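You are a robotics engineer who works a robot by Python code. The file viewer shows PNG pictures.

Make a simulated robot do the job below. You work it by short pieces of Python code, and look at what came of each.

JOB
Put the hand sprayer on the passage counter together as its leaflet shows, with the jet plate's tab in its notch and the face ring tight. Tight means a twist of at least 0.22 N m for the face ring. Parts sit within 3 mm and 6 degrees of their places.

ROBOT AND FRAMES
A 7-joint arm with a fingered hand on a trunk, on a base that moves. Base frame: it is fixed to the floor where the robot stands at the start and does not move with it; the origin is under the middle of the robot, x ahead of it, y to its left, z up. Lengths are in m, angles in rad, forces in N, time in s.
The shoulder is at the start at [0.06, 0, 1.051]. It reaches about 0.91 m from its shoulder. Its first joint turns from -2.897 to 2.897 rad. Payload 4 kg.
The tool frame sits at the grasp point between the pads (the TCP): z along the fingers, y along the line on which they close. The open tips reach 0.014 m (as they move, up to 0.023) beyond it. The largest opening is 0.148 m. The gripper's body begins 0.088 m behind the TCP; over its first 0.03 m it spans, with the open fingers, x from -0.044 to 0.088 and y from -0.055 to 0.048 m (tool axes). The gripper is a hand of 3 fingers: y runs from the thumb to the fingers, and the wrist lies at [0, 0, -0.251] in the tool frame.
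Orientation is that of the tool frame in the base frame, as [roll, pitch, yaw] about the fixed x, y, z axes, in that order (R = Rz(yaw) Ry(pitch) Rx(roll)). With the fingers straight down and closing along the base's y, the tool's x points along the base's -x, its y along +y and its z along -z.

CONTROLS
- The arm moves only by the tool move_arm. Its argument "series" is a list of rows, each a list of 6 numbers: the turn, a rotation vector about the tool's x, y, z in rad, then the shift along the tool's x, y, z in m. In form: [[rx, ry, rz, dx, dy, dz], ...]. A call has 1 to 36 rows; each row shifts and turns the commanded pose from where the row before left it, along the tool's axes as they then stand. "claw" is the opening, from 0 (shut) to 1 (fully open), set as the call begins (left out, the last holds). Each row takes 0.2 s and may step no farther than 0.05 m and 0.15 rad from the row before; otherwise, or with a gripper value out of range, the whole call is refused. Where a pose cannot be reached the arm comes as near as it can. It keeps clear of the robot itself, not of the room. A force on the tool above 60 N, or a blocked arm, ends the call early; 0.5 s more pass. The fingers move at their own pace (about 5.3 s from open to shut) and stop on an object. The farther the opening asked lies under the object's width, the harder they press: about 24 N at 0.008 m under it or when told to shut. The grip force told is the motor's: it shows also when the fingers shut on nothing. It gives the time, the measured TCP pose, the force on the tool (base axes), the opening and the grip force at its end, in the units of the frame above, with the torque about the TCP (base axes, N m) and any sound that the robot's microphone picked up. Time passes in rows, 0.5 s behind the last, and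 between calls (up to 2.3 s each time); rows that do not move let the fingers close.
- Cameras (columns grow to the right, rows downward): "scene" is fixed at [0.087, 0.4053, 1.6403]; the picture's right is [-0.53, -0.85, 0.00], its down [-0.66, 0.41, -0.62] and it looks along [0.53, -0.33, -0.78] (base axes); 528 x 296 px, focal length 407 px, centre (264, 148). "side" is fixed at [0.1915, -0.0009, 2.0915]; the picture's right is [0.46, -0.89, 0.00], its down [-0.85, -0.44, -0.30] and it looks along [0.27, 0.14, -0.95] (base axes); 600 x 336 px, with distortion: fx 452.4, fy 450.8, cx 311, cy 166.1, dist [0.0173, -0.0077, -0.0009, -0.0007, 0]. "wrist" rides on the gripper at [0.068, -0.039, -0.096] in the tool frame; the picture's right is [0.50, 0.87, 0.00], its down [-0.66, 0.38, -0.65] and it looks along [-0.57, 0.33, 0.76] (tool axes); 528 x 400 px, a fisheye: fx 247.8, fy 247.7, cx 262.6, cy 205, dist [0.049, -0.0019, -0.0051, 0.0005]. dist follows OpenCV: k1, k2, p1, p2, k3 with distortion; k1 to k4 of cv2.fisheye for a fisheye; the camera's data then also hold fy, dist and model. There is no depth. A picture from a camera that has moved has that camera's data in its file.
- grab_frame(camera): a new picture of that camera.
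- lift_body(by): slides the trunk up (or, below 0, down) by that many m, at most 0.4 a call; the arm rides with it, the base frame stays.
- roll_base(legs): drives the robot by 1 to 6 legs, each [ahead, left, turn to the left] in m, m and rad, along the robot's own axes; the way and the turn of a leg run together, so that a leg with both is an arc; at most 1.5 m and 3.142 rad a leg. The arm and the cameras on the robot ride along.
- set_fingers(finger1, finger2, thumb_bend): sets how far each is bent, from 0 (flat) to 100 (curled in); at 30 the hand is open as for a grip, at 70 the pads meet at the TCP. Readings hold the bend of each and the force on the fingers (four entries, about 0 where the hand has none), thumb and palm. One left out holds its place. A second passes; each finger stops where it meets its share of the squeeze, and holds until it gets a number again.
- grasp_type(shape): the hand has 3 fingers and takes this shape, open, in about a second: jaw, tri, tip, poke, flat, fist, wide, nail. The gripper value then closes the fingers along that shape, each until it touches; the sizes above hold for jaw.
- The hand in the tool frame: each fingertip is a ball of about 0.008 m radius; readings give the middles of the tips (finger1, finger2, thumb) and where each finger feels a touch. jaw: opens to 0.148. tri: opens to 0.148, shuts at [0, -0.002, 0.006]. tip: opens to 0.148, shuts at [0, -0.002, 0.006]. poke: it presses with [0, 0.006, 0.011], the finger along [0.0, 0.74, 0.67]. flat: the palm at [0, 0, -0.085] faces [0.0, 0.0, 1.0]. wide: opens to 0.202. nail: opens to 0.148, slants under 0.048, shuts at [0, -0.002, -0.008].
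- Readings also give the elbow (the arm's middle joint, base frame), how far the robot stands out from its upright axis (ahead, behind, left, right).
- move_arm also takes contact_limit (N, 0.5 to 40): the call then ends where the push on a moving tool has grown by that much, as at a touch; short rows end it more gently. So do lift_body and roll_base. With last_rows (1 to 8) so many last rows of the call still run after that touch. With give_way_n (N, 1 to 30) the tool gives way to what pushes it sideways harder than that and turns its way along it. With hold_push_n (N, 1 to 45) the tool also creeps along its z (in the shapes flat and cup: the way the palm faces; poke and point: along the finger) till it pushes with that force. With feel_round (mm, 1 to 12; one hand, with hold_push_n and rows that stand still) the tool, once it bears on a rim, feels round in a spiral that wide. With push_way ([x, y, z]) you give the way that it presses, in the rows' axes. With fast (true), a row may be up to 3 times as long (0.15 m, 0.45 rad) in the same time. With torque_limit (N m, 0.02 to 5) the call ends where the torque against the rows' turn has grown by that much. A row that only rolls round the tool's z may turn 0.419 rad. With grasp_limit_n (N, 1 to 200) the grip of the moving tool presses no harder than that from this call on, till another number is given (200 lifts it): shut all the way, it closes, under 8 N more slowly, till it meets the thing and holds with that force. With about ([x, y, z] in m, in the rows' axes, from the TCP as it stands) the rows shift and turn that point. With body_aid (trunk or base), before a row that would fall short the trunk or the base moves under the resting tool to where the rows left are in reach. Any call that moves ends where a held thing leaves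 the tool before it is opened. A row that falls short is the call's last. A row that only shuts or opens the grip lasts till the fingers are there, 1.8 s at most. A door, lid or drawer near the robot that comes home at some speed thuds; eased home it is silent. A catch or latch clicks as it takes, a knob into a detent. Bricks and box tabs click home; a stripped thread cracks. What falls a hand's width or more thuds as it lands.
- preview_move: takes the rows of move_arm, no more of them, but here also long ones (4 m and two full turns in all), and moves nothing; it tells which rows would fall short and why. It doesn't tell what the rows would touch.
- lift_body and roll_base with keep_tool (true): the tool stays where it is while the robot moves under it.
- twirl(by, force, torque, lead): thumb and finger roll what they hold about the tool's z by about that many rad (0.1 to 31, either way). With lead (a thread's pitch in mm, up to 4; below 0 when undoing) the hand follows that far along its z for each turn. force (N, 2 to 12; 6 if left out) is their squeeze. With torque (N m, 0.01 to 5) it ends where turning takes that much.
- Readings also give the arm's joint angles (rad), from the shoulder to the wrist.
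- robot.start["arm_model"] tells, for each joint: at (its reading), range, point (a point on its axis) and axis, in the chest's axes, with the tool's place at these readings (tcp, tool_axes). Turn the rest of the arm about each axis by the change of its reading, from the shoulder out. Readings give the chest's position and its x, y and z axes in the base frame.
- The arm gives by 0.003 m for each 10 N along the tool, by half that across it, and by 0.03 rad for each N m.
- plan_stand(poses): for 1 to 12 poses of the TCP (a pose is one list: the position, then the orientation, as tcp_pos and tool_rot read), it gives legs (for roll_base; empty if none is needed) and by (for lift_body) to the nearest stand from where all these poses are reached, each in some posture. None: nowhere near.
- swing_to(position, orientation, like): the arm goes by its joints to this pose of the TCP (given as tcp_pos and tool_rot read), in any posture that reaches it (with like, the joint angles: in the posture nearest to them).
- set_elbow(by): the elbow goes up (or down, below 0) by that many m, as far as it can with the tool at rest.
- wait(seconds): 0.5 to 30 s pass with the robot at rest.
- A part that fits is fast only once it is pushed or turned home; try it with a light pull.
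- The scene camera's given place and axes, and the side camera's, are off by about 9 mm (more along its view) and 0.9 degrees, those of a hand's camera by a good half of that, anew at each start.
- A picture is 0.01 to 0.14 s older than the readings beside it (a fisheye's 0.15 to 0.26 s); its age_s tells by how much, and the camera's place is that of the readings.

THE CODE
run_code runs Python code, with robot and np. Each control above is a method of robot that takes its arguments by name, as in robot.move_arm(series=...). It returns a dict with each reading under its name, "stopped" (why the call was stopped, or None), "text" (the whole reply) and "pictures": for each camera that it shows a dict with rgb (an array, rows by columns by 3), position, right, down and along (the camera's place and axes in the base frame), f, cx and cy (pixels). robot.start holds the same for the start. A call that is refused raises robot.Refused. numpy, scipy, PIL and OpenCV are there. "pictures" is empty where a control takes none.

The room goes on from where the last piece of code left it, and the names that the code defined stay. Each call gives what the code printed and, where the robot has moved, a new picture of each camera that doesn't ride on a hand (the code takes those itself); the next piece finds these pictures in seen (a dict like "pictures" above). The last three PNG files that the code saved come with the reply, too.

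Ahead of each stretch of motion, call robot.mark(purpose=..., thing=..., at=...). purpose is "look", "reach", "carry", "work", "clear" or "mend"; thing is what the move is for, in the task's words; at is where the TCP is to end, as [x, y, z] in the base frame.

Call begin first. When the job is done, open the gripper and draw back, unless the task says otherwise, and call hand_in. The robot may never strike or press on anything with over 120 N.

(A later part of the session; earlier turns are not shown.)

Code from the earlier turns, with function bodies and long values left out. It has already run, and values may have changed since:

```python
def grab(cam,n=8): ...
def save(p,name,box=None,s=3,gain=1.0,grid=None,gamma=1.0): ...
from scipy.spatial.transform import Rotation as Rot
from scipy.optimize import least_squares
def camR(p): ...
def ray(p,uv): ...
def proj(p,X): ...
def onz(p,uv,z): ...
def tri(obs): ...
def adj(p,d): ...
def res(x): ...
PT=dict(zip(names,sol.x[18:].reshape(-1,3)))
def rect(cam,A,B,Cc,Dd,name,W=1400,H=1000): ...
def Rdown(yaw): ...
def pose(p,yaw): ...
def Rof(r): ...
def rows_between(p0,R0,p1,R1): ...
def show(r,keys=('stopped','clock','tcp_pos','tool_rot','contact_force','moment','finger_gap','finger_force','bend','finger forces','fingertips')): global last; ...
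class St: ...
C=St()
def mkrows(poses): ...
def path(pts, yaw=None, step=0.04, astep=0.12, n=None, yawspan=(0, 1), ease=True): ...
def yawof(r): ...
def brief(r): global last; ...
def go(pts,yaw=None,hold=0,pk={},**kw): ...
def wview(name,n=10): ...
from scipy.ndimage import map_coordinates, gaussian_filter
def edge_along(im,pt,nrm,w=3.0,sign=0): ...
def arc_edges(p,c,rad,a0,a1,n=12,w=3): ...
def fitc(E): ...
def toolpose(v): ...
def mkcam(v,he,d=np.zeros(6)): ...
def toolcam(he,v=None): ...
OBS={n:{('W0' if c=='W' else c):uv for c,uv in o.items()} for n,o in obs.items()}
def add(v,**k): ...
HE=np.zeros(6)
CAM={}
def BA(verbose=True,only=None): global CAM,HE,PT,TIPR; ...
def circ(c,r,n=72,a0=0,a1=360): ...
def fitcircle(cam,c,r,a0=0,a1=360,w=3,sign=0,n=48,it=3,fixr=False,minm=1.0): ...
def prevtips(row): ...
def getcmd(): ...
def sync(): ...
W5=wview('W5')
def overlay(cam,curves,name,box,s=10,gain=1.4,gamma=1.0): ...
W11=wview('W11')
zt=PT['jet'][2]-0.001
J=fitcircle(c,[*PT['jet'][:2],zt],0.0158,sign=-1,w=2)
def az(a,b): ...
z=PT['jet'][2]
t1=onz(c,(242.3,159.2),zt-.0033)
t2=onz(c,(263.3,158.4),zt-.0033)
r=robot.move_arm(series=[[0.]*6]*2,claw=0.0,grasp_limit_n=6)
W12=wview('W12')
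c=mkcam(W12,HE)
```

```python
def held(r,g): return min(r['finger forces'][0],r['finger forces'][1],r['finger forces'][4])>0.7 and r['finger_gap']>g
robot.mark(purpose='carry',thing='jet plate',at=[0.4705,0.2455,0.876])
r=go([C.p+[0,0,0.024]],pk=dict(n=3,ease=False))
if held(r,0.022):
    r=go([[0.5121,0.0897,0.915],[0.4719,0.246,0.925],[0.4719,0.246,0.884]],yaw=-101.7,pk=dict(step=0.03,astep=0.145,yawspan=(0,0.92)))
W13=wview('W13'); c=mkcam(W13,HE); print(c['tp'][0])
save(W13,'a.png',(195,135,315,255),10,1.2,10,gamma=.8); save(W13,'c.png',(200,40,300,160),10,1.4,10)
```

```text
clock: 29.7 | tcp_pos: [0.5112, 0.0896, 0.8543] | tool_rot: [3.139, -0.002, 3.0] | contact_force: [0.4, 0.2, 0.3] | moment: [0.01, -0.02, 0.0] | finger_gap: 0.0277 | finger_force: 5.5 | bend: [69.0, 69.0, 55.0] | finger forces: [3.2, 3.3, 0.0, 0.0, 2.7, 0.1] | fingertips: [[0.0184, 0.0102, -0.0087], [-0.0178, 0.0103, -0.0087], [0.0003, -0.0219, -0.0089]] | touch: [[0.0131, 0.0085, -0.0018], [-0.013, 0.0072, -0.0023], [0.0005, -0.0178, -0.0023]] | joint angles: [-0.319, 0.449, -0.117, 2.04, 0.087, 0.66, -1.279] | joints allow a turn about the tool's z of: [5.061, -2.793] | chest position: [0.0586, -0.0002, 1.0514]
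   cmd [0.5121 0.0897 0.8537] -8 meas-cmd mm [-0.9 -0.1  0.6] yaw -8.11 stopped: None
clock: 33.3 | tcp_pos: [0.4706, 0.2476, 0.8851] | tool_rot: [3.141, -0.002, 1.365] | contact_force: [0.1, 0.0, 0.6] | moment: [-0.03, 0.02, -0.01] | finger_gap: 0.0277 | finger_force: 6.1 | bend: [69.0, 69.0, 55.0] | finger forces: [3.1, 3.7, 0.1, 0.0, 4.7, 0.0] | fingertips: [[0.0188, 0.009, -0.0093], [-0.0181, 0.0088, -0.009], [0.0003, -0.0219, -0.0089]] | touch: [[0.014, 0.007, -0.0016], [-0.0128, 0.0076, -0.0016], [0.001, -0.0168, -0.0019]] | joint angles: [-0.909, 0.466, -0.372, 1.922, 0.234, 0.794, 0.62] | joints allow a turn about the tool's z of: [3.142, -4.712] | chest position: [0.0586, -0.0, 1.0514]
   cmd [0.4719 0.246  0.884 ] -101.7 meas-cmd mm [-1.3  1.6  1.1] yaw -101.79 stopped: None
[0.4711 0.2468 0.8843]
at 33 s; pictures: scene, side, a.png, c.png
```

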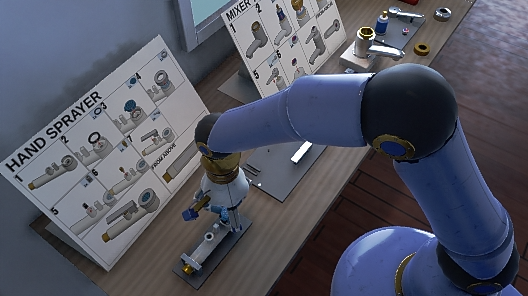

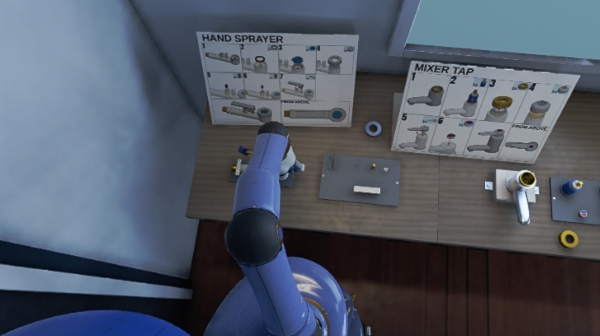

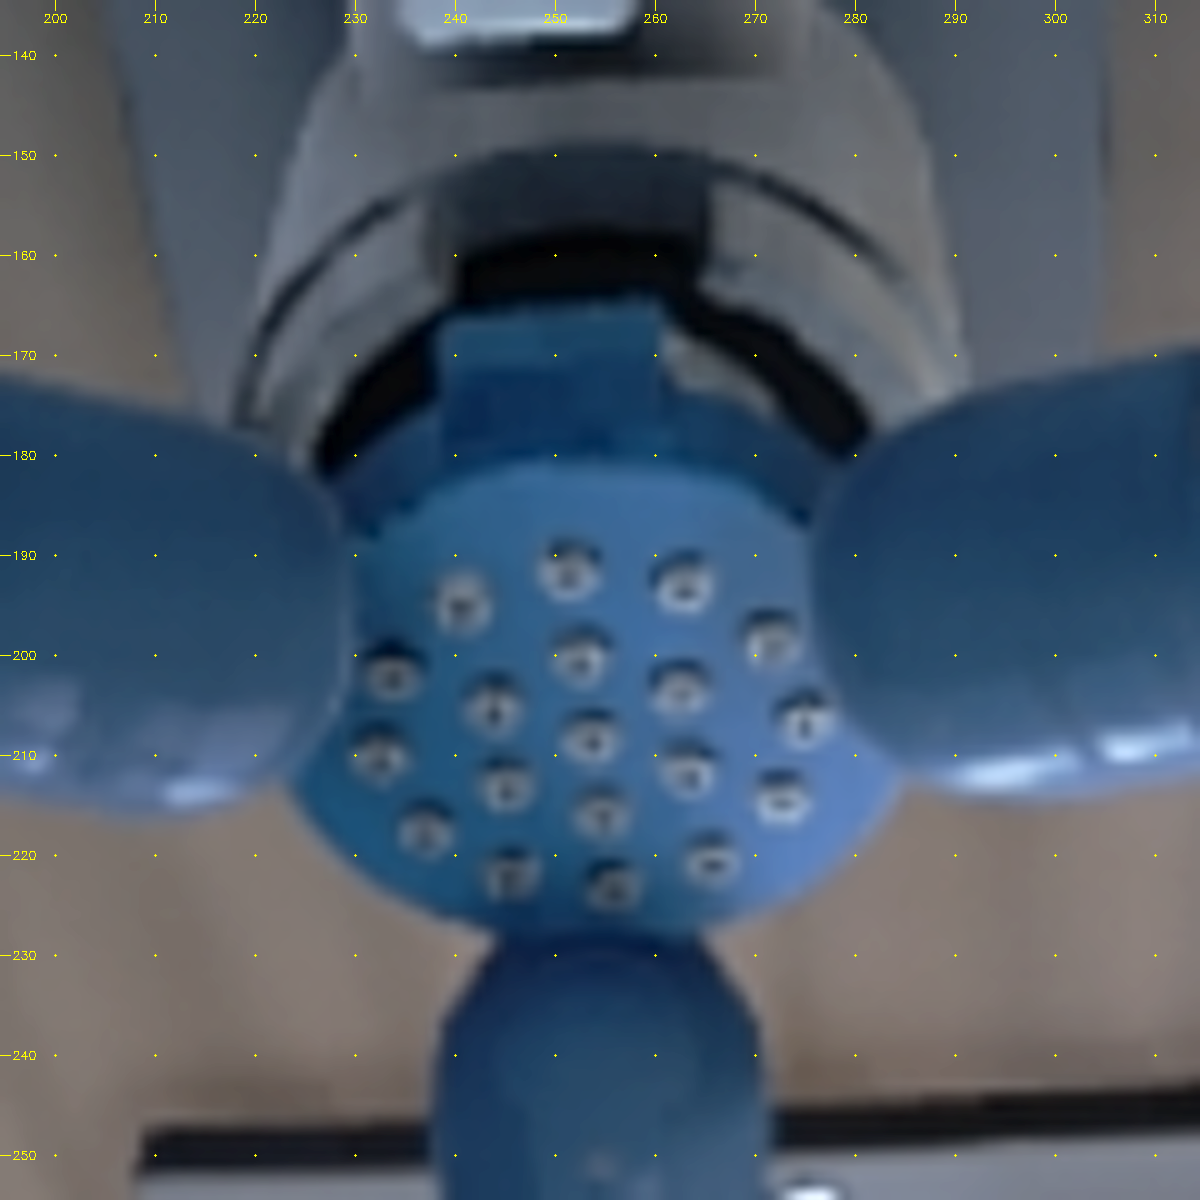

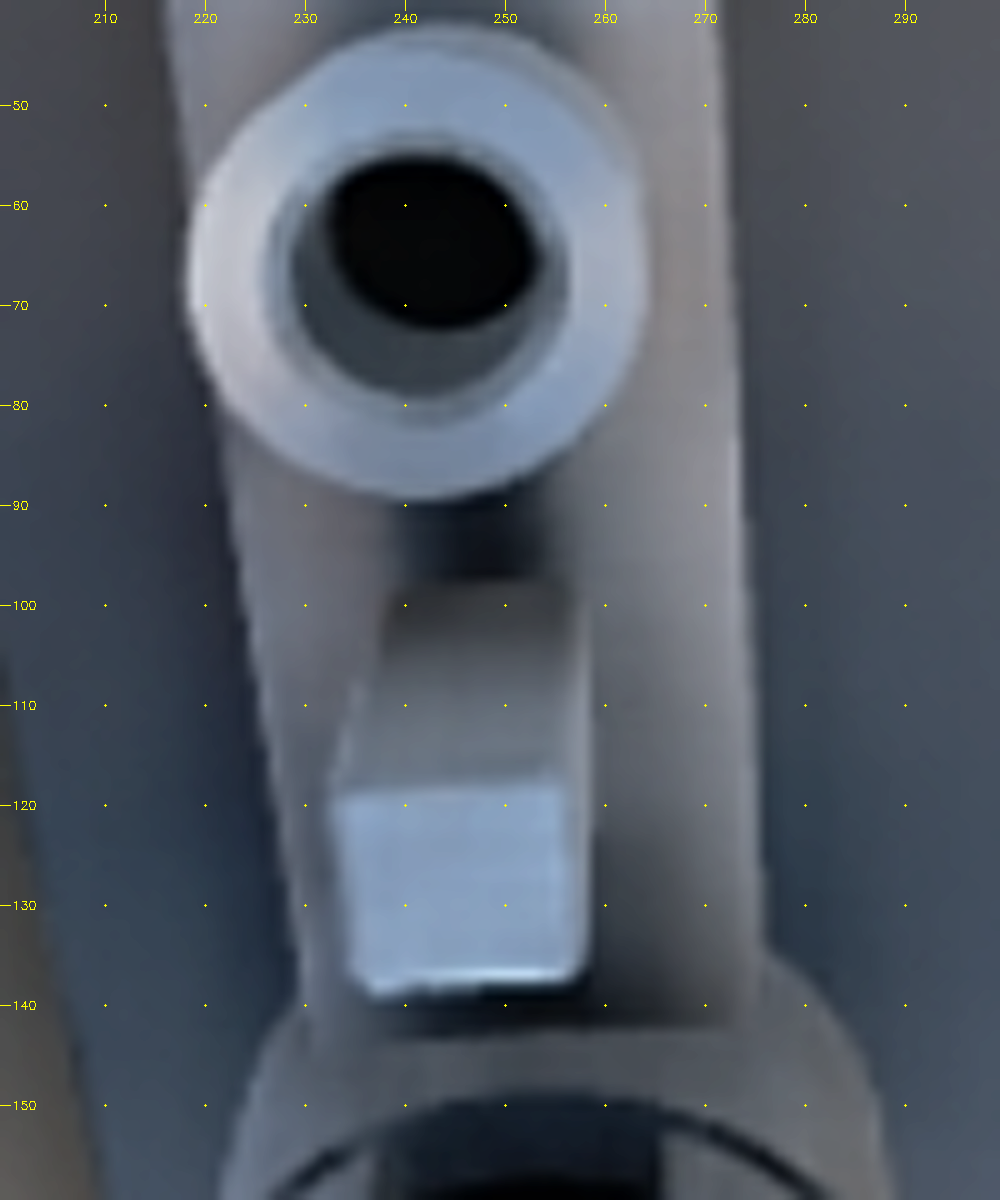

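```python
c=mkcam(W13,HE); v0=onz(c,(241.3,66.7),.878); vo=fitcircle(c,v0,0.0094,w=1.5,sign=-1); print(vo,proj(c,vo[0]))
add('W13',valve=tuple(proj(c,vo[0])),post=(245.2,128.8),tFL=(207.7,252.3))
BA(only=['head','valve','post'],verbose=False)
c=CAM['W13']; tp=c['tp'][0]; print('tcp',tp)
def plate_fit(c,outer,centre,z0,rad=None):
    uv=np.array(outer+[centre],float)
    def f(x):
        a=x[3]+np.pi-np.radians(30)*np.arange(12); rr=x[6] if rad is None else rad
        X=np.r_[np.c_[rr*np.cos(a),rr*np.sin(a),0*a],[[0,0,0]]]
        X=Rot.from_rotvec([x[4],x[5],0]).apply(X)+x[:3]
        return np.r_[(proj(c,X)-uv).ravel()/.25,(x[2]-z0)/(1e-5 if rad is None else .001)]
    p=onz(c,centre,z0); a0=np.radians(az(onz(c,outer[0],z0),p))
    s=least_squares(f,[*p,a0,0,0,0.0105],x_scale=1e-3); return s.x[:3],np.degrees(s.x[3:6]),s.x[6],s.cost
a=plate_fit(CAM['W11'],[(253.7,178.8),(264.3,180.6),(272,186.2),(274.9,193.8),(272.5,201.3),(266,207),(256.8,209.5),(247.4,208),(239.7,203.2),(236,196),(237.4,188),(243.8,181.6)],(255.3,194.8),PT['jet'][2]); print(a)
b=plate_fit(c,[(251.3,192),(263,193.4),(271.8,198.8),(275,206.8),(272.7,214.6),(265.8,220.6),(255.9,223.3),(245.5,222.2),(237,217.7),(232.5,210.2),(233.8,202.2),(240.8,195.2)],(253.7,208.7),tp[2]+.0045,a[2]); print(b, b[0]-tp)
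H=PT['head'].copy(); print('corr',H-b[0])
overlay(c,[circ(H,.0198),circ(H,.0166),circ(H-[0,0,.0065],.020),circ(b[0]-[0,0,.008],.0158),circ(b[0]-[0,0,.001],.0158)],'a.png',(195,135,315,255),gamma=.7)
```

```text
(array([0.4469, 0.3056, 0.878 ]), 0.00901, 0.057) [241.0717  67.4382]
HE [ 0.0038  0.0018  0.0015 -0.0033 -0.0027 -0.0006] sd [0.0004 0.0003 0.0006 0.0014 0.0017 0.0018] tipr 0.008372452125402375 cost 100.29477454201799
ring [0.7256 0.0715 0.8318] [1.2 0.7 1.1] {'S': 0.1, 'D': 0.4, 'W0': 0.1, 'W1': 0.2, 'W2': 2.0, 'W11': 0.6}
head [0.4704 0.245  0.8753] [0.4 0.6 1. ] {'S': 0.5, 'D': 0.3, 'W0': 0.3, 'W7': 0.2, 'W10': 0.1}
valve [0.4465 0.3048 0.8778] [0.4 0.5 2. ] {'S': 0.2, 'D': 0.3, 'W7': 0.2, 'W8': 0.0, 'W10': 0.1, 'W13': 0.2}
post [0.4551 0.2833 0.8881] [0.4 0.7 1.5] {'S': 0.2, 'D': 0.1, 'W7': 0.1, 'W8': 0.0, 'W10': 0.2, 'W13': 0.2}
tcp [0.4707 0.2464 0.8864]
(array([0.5108, 0.0895, 0.8351]), array([25.366 , -0.4056, -0.2807]), np.float64(0.010322820139339653), np.float64(0.9244139928390473))
(array([0.47  , 0.2467, 0.8918]), array([-67.3319,   0.0647,   2.2499]), np.float64(0.0105), np.float64(2.04602576601932)) [-0.0007  0.0003  0.0054]
corr [ 0.0004 -0.0017 -0.0165]
at 33 s; pictures: a.png
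```

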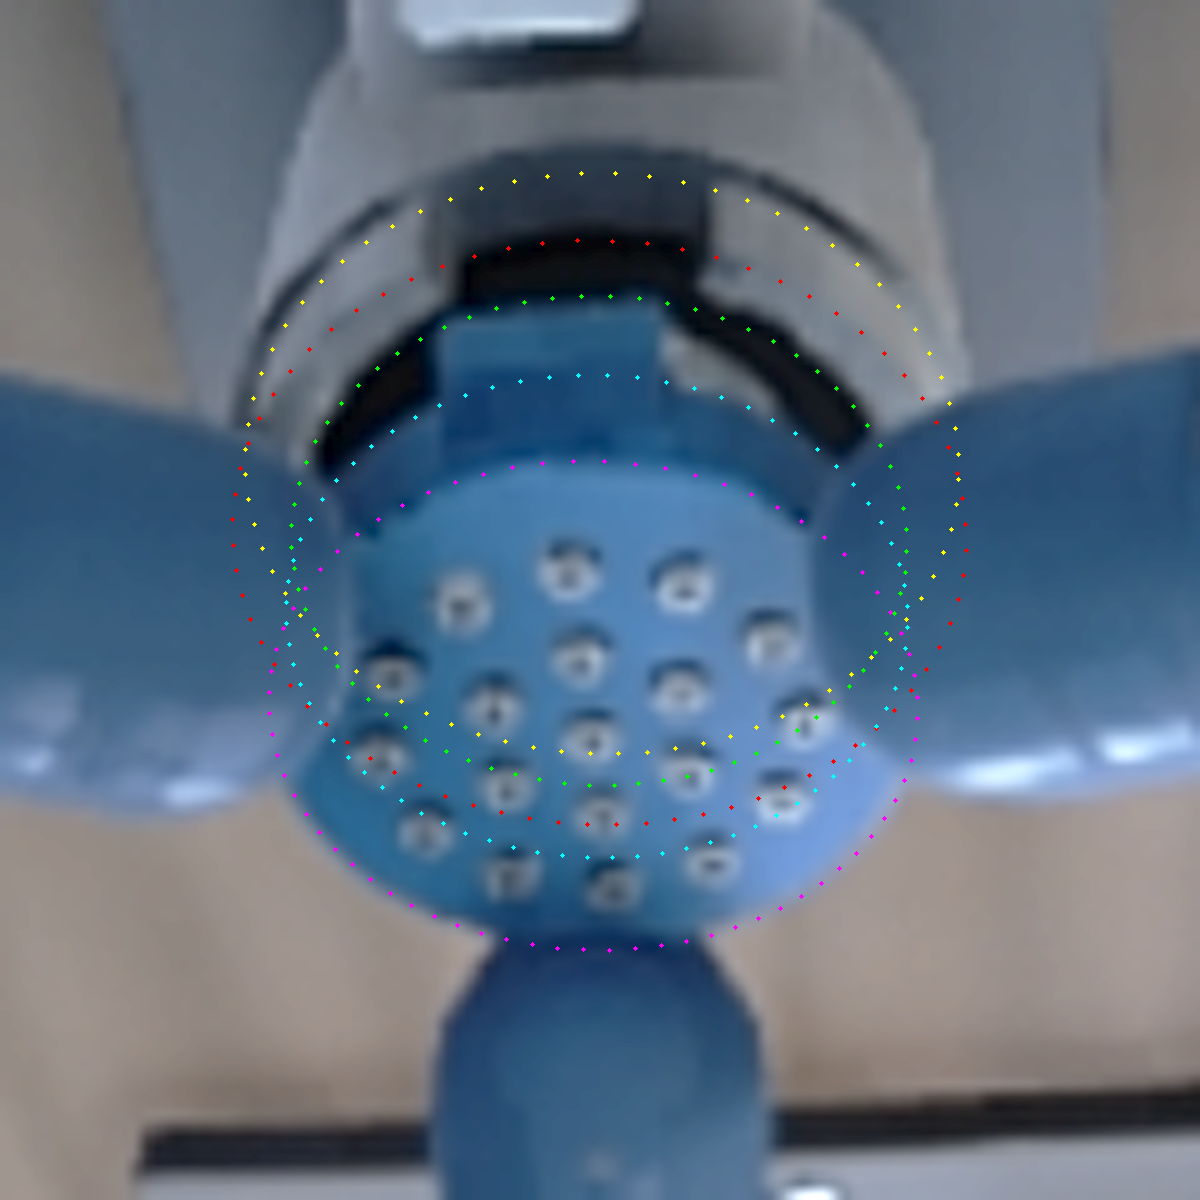

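```python
r=go([[0.4727,0.2449,0.8815],[0.4727,0.2449,0.879],[0.4727,0.2449,0.872]],yaw=-102.5,contact_limit=2,pk=dict(step=0.0015,ease=False,yawspan=(0,.3))); sync()
W14=wview('W14'); c=mkcam(W14,HE); print(c['tp'][0])
overlay(c,[circ(H,.0198),circ(H,.0166)],'a.png',(195,135,315,255),gamma=.7)
```

```text
clock: 34.9 | tcp_pos: [0.4717, 0.2455, 0.881] | tool_rot: [3.141, -0.003, 1.356] | contact_force: [-1.5, 0.3, 1.6] | moment: [-0.03, -0.02, 0.0] | finger_gap: 0.0273 | finger_force: 6.3 | bend: [69.0, 69.0, 55.0] | finger forces: [2.8, 3.7, 0.0, 0.0, 3.9, 0.0] | fingertips: [[0.0182, 0.0084, -0.0077], [-0.0181, 0.0088, -0.009], [0.0003, -0.0219, -0.0089]] | touch: [[0.0142, 0.0073, -0.0012], [-0.0132, 0.0079, -0.0019], [0.0006, -0.0168, -0.0018]] | joint angles: [-0.904, 0.475, -0.37, 1.923, 0.237, 0.784, 0.62] | joints allow a turn about the tool's z of: [3.142, -4.712] | chest position: [0.0584, -0.0001, 1.0514] | stopped in row 5: the force on the tool changed by as much as was asked; the commanded pose now lies on the row's line, as far along as the tool got
   cmd [0.4727 0.2449 0.872 ] -102.5 meas-cmd mm [-1.   0.6  9. ] yaw -102.31 stopped: stopped in row 5: the force on the tool changed by as much as was asked; the commanded pose now lies on the row's line, as far along as the tool got
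   synced cmd [0.4722 0.2444 0.8805]
[0.4723 0.2448 0.8799]
at 35 s; pictures: scene, side, a.png
```

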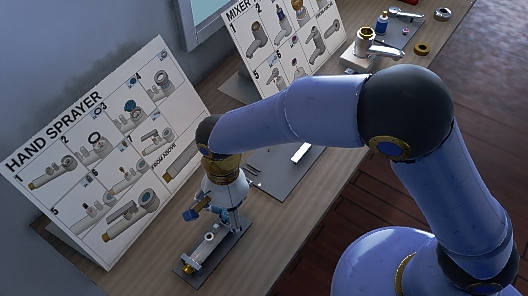

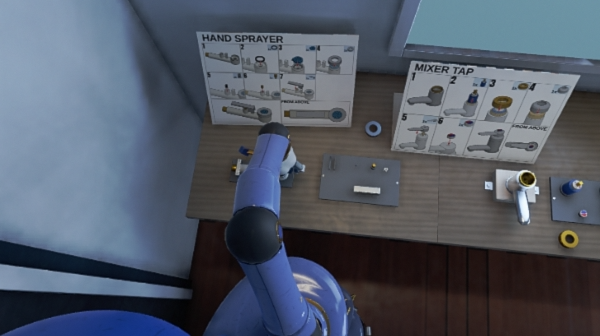

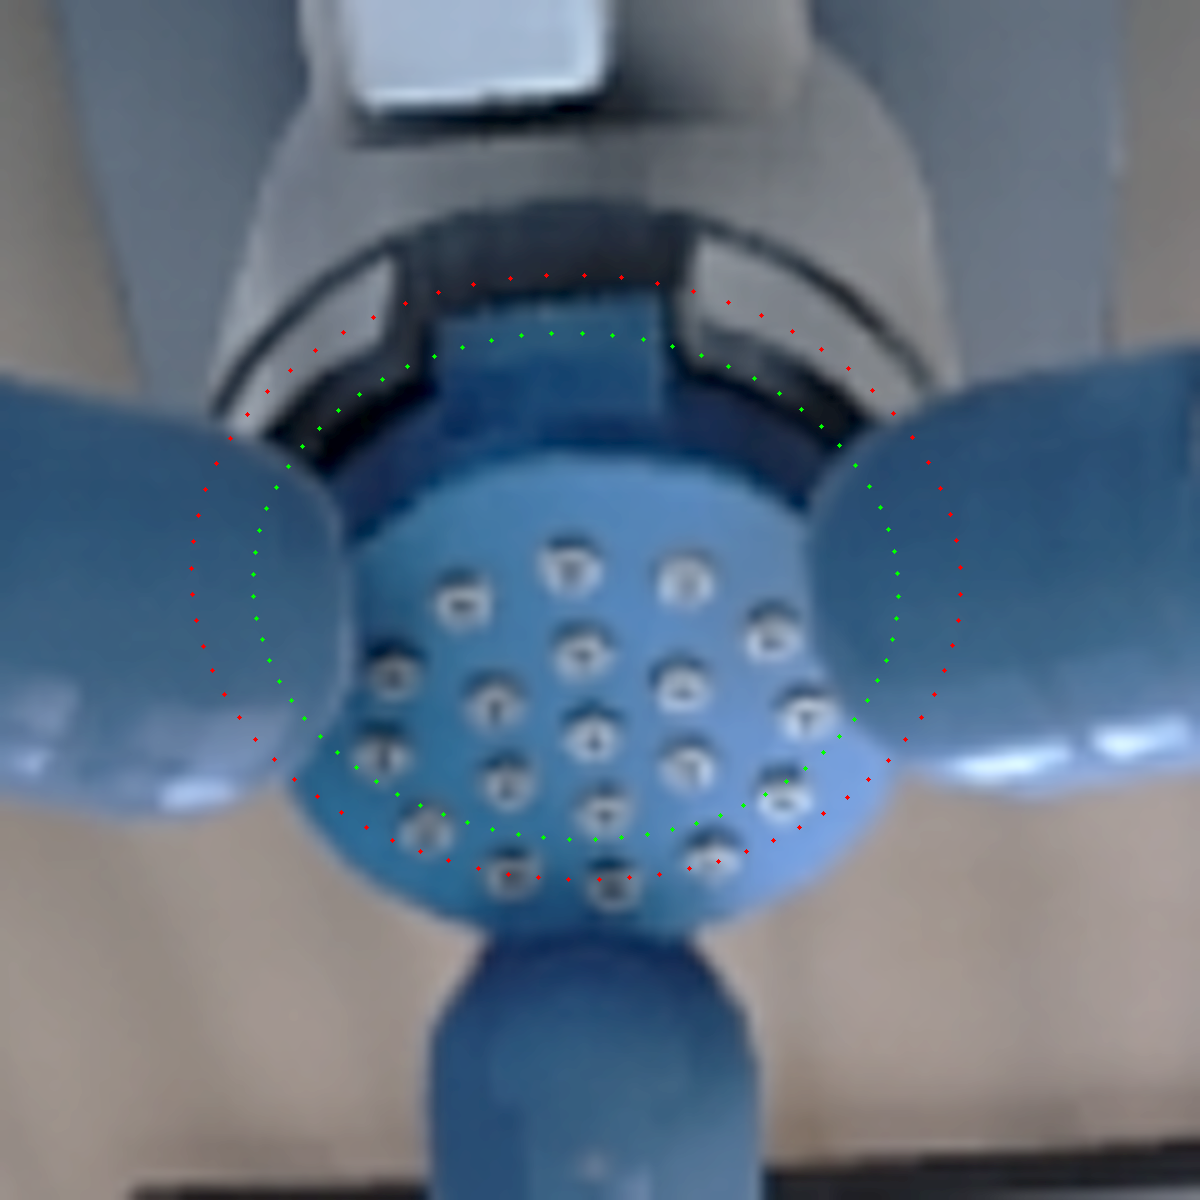

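```python
c=mkcam(W14,HE); save(W14,'c.png',(200,40,300,160),10,1.4,10)
vo=fitcircle(c,PT['valve'],0.0093,w=2.5,sign=-1); print(vo,proj(c,vo[0]),proj(c,PT['post']))
save(W14,'b.png',(190,230,350,340),7,1.4,10)
# groove below the rim, in W10 and now
for nm,cc in (('W10',CAM['W10']),('W13',CAM['W13']),('W14',c)):
    im=cc['rgb'].astype(float).sum(2); pts=[]
    for a0,a1 in((55,85),(140,172)):
        P=proj(cc,circ(H-[0,0,.0085],.0202,10,a0,a1)); Q=proj(cc,circ(H-[0,0,.0085],.0203,10,a0,a1)); N=Q-P; N/=np.linalg.norm(N,axis=1)[:,None]
        for p,nn in zip(P,N):
            t=np.arange(-3,3.01,.1); v=gaussian_filter(map_coordinates(im,[p[1]+t*nn[1],p[0]+t*nn[0]],order=1),4); pts.append(onz(cc,p+t[np.argmin(v)]*nn,H[2]-.0085)[:2])
    X=np.array(pts); s=least_squares(lambda x:(np.linalg.norm(X-x[:2],axis=1)-.0205)/2e-4,H[:2],loss='cauchy',x_scale=1e-3); print(nm,s.x,'tcp-rel',cc['tp'][0][:2]-s.x,cc['tp'][0][2])
```

```text
(array([0.4467, 0.304 , 0.8778]), 0.00943, 0.039) [235.412   67.3305] [240.4226 131.2142]
W10 [0.4708 0.244 ] tcp-rel [-0.0001  0.0024] 0.875526754831244
W13 [0.4705 0.2447] tcp-rel [0.0002 0.0016] 0.8864365669496133
W14 [0.471  0.2432] tcp-rel [0.0013 0.0016] 0.8799287967106619
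at 35 s; pictures: c.png, b.png
```

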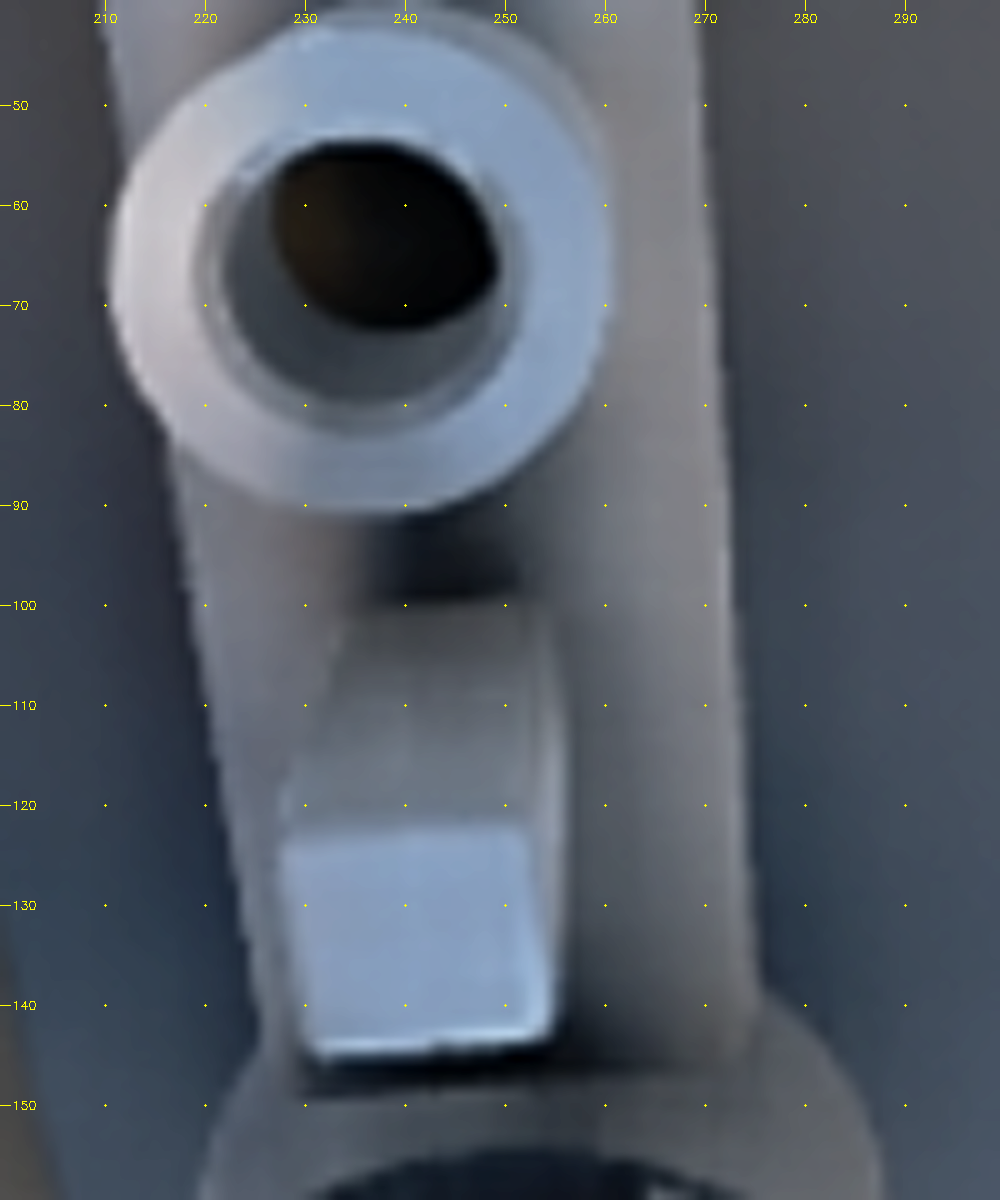

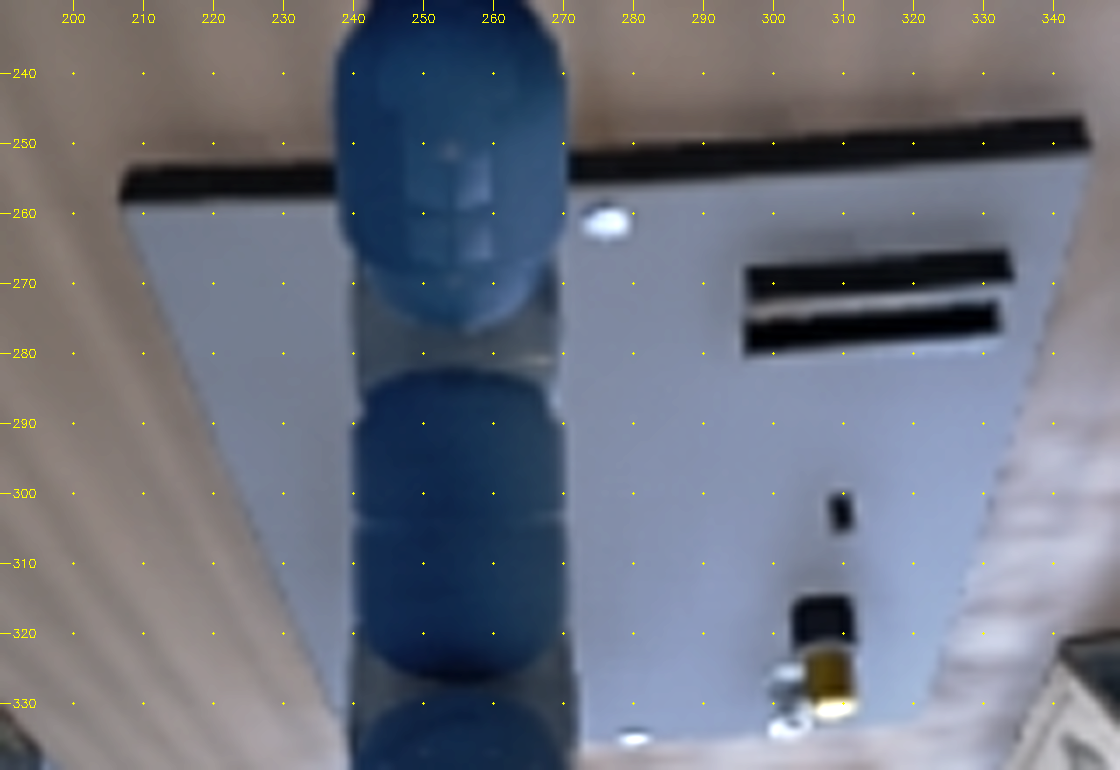

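```python
q=C.p+[-0.0010,-0.0005,0]
r=go([q-[0,0,.0005],[q[0],q[1],0.879],[q[0],q[1],0.873]],contact_limit=3,pk=dict(step=0.0012,ease=False)); sync()
W15=wview('W15'); c=mkcam(W15,HE); print(c['tp'][0])
overlay(c,[circ(H,.0198),circ(H,.0166)],'a.png',(195,135,315,255),gamma=.7)
```

```text
clock: 36.5 | tcp_pos: [0.4716, 0.2452, 0.8773] | tool_rot: [3.141, -0.003, 1.356] | contact_force: [0.1, 0.6, 0.6] | moment: [0.0, 0.01, 0.0] | finger_gap: 0.0275 | finger_force: 5.8 | bend: [68.0, 69.0, 55.0] | finger forces: [3.5, 3.5, 0.1, 0.1, 3.6, 0.1] | fingertips: [[0.0194, 0.0101, -0.0081], [-0.0181, 0.0088, -0.009], [0.0003, -0.0219, -0.0089]] | touch: [[0.0138, 0.0081, -0.0028], [-0.0125, 0.008, -0.0012], [-0.0002, -0.0179, -0.0017]] | joint angles: [-0.904, 0.475, -0.368, 1.932, 0.239, 0.775, 0.62] | joints allow a turn about the tool's z of: [3.142, -4.712] | chest position: [0.0585, -0.0001, 1.0514] | stopped in row 5: the force on the tool changed by as much as was asked; the commanded pose now lies on the row's line, as far along as the tool got
   cmd [0.4712 0.2439 0.873 ] -102.5 meas-cmd mm [0.4 1.3 4.3] yaw -102.31 stopped: stopped in row 5: the force on the tool changed by as much as was asked; the commanded pose now lies on the row's line, as far along as the tool got
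   synced cmd [0.471  0.2438 0.8783]
[0.471  0.2449 0.8775]
at 36 s; pictures: scene, side, a.png
```

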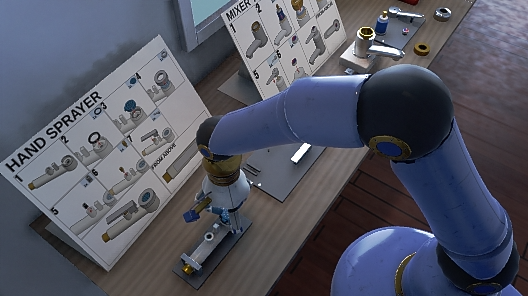

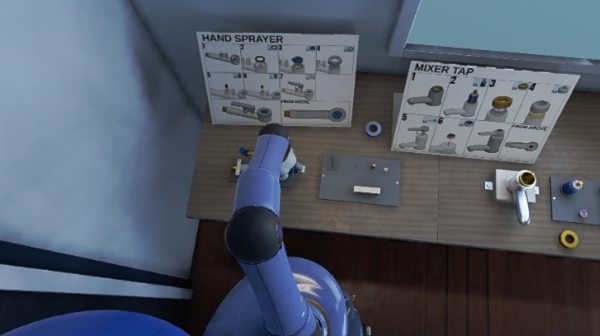

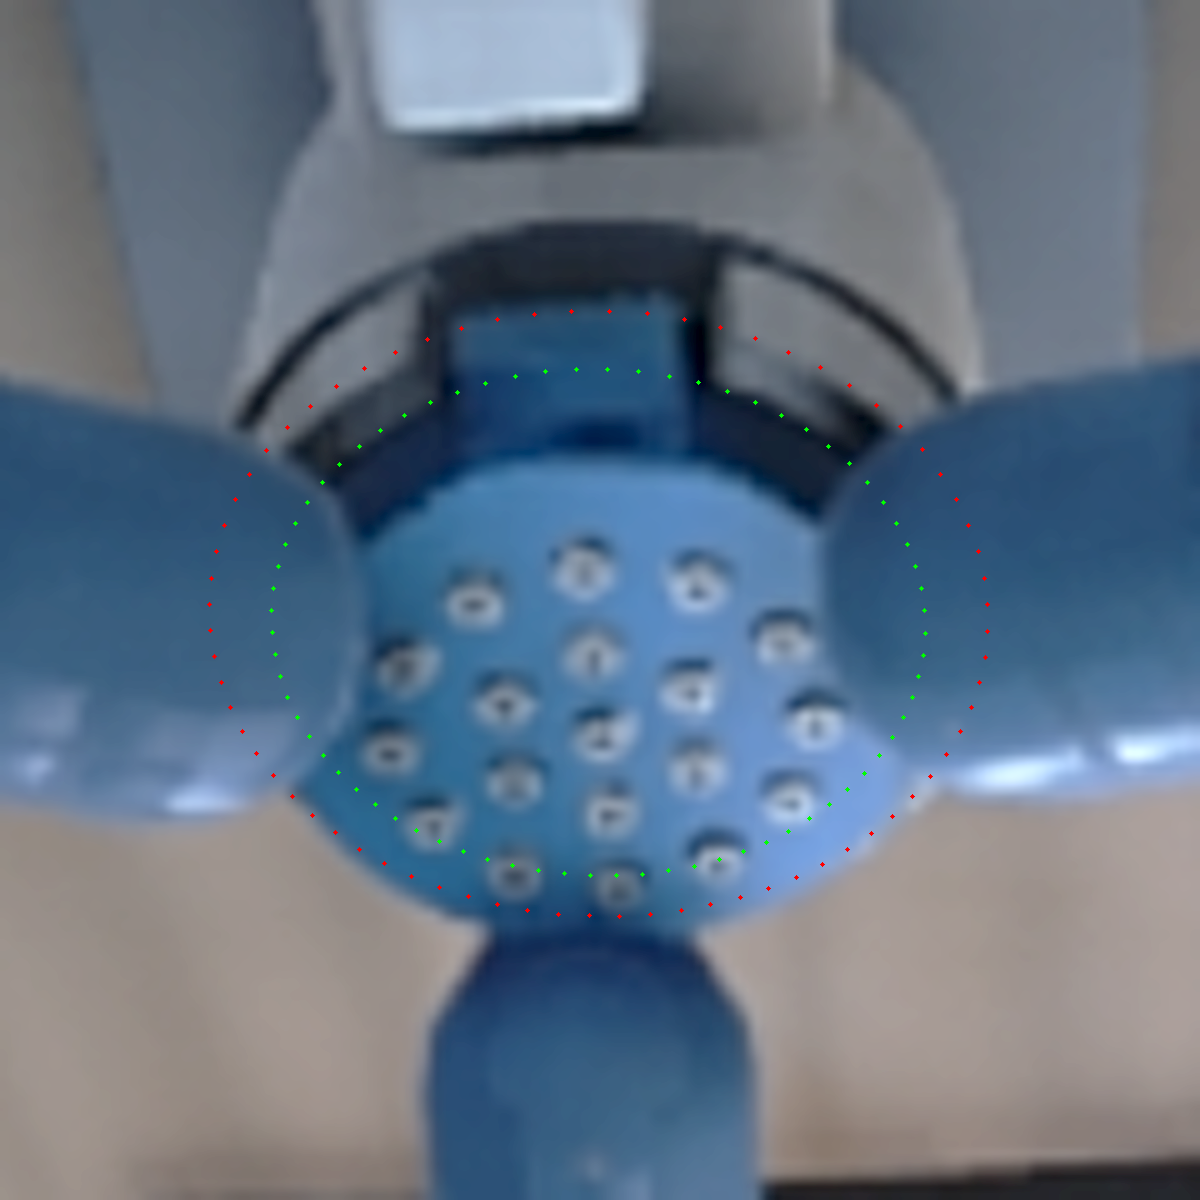

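```python
robot.mark(purpose='clear',thing='jet plate',at=[0.471,0.245,0.878])
r=robot.move_arm(series=[[0.]*6]*2,claw=0.29); brief(r)
W16=wview('W16'); c=mkcam(W16,HE); print(c['tp'][0])
save(W16,'a.png',(195,135,315,255),10,1.2,10,gamma=.8)
```

```text
clock: 37.8 | tcp_pos: [0.4716, 0.2451, 0.8774] | tool_rot: [3.141, -0.003, 1.356] | contact_force: [-0.3, -0.3, 0.2] | mean force: [0.23, 0.24, 0.05] | moment: [0.01, 0.01, 0.01] | finger_gap: 0.0414 | finger_force: 0.2 | bend: [63.0, 63.0, 51.0] | finger forces: [0.0, 0.0, 0.0, 0.0, 0.0, 0.0] | fingertips: [[0.025, 0.015, -0.008], [-0.0247, 0.0143, -0.008], [-0.0003, -0.0299, -0.0075]] | joint angles: [-0.904, 0.475, -0.368, 1.932, 0.239, 0.775, 0.62] | joints allow a turn about the tool's z of: [3.142, -4.712] | chest position: [0.0584, -0.0001, 1.0514]
   cmd [0.471  0.2438 0.8783] -102.5 meas-cmd mm [ 0.6  1.3 -0.9] yaw -102.31 stopped: None
[0.4709 0.2449 0.8776]
at 38 s; pictures: scene, side, a.png
```

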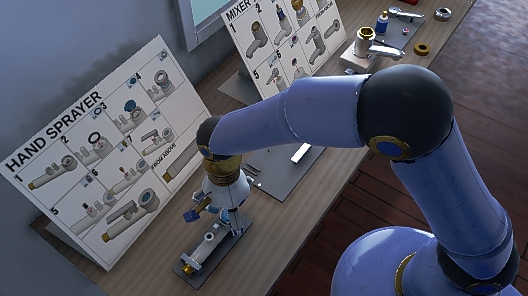

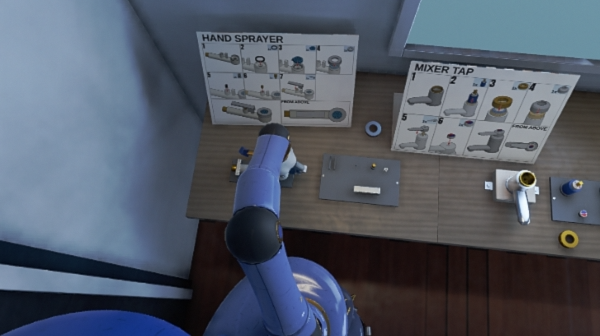

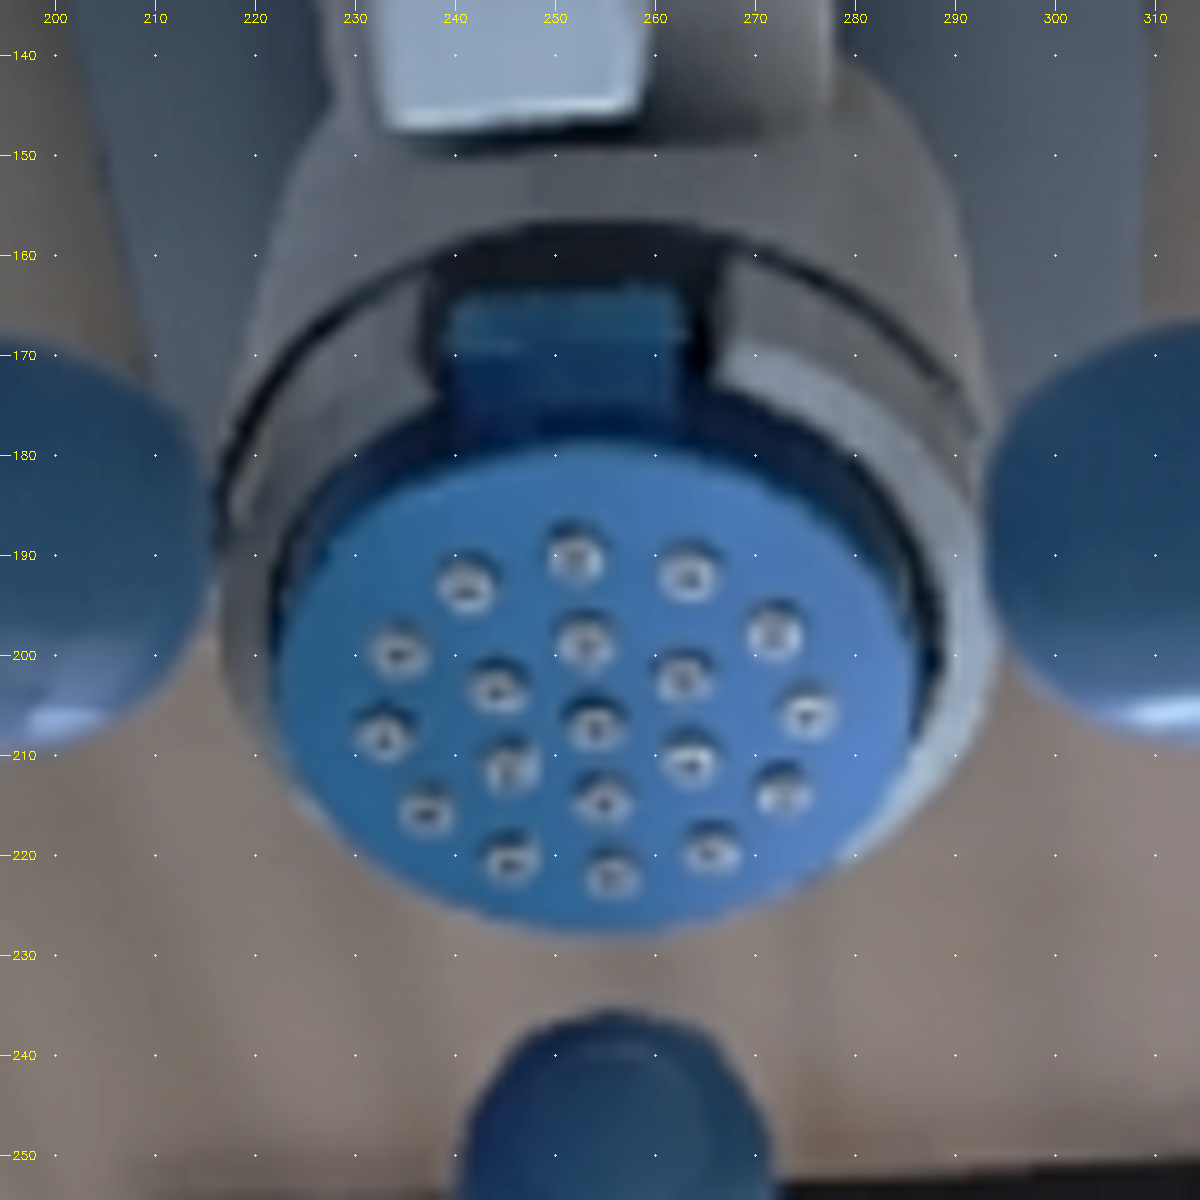

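```python
c=mkcam(W16,HE)
b=plate_fit(c,[(252,190.6),(263.5,192.3),(272,198.1),(275.2,206),(272.9,213.9),(265.6,219.8),(255.6,222.2),(245.4,221),(237.1,216),(232.9,208.5),(234.3,200),(241.1,193.5)],(254,207.3),0.881,0.010323); print(b)
print(fitcircle(c,H,0.0198,a0=-15,a1=25,w=1.5,fixr=True), fitcircle(c,H,0.0166,a0=0,a1=85,w=1.5,sign=1,fixr=True))
overlay(c,[circ(H,.0198),circ(H,.0166),circ(H+[0,0,.0045],.0158)],'a.png',(195,135,315,255),gamma=.7)
U=np.array([np.cos(np.radians(21.85)),np.sin(np.radians(21.85)),0]); V=np.array([-U[1],U[0],0])
OBS['ring'].pop('W2'); BA(verbose=False,only=['ring'])
RG=PT['ring'].copy()
for v in('W11','W1','W0'): print(fitcircle(CAM[v],RG,0.0235,w=1.5),fitcircle(CAM[v],RG,0.0125,w=1.5,sign=1))
for n in('lfBR','lfTR','mxBL','mxTL'): d=PT[n]-RG; print(n,d@U,d@V,PT[n][2])
overlay(CAM['W11'],[circ(RG,.0235),circ(RG-[0,0,.013],.0235)],'b.png',(130,290,220,350),gamma=.7)
save(W5,'c.png',(280,220,460,400),6,1.5,10)
```

```text
(array([0.4703, 0.2453, 0.8822]), array([-68.674 ,  -0.0243,   0.6377]), np.float64(0.0105), np.float64(2.0789212377658766))
(array([0.471 , 0.2447, 0.8753]), 0.0198, 0.064) (array([0.4716, 0.2449, 0.8753]), 0.0166, 0.102)
HE [ 0.0038  0.0018  0.0014 -0.0033 -0.0028 -0.0005] sd [0.0004 0.0003 0.0006 0.0014 0.0017 0.0018] tipr 0.00837165385125088 cost 94.96490192222126
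ring [0.7248 0.0709 0.8325] [1.1 0.6 1.1] {'S': 0.2, 'D': 0.2, 'W0': 0.1, 'W1': 0.3, 'W11': 0.1}
(array([0.7254, 0.071 , 0.8325]), 0.0239, 0.411) (array([0.7254, 0.0708, 0.8325]), 0.0128, 0.271)
(array([0.726 , 0.0717, 0.8325]), 0.02319, 0.33) (array([0.7254, 0.0717, 0.8325]), 0.01233, 0.256)
(array([0.7267, 0.0716, 0.8325]), 0.02347, 0.369) (array([0.7248, 0.0709, 0.8325]), 0.01181, 0.427)
lfBR 0.003276716275246369 0.06659629407660814 0.8213028707445188
lfTR 0.14923137495084335 0.07986606753476223 1.084285697440285
mxBL -0.059904649341097606 -0.057837277297140825 0.8213158773563282
mxTL 0.09063889924266115 -0.058170873452354825 1.0841857705815836
at 38 s; pictures: a.png, b.png, c.png
```

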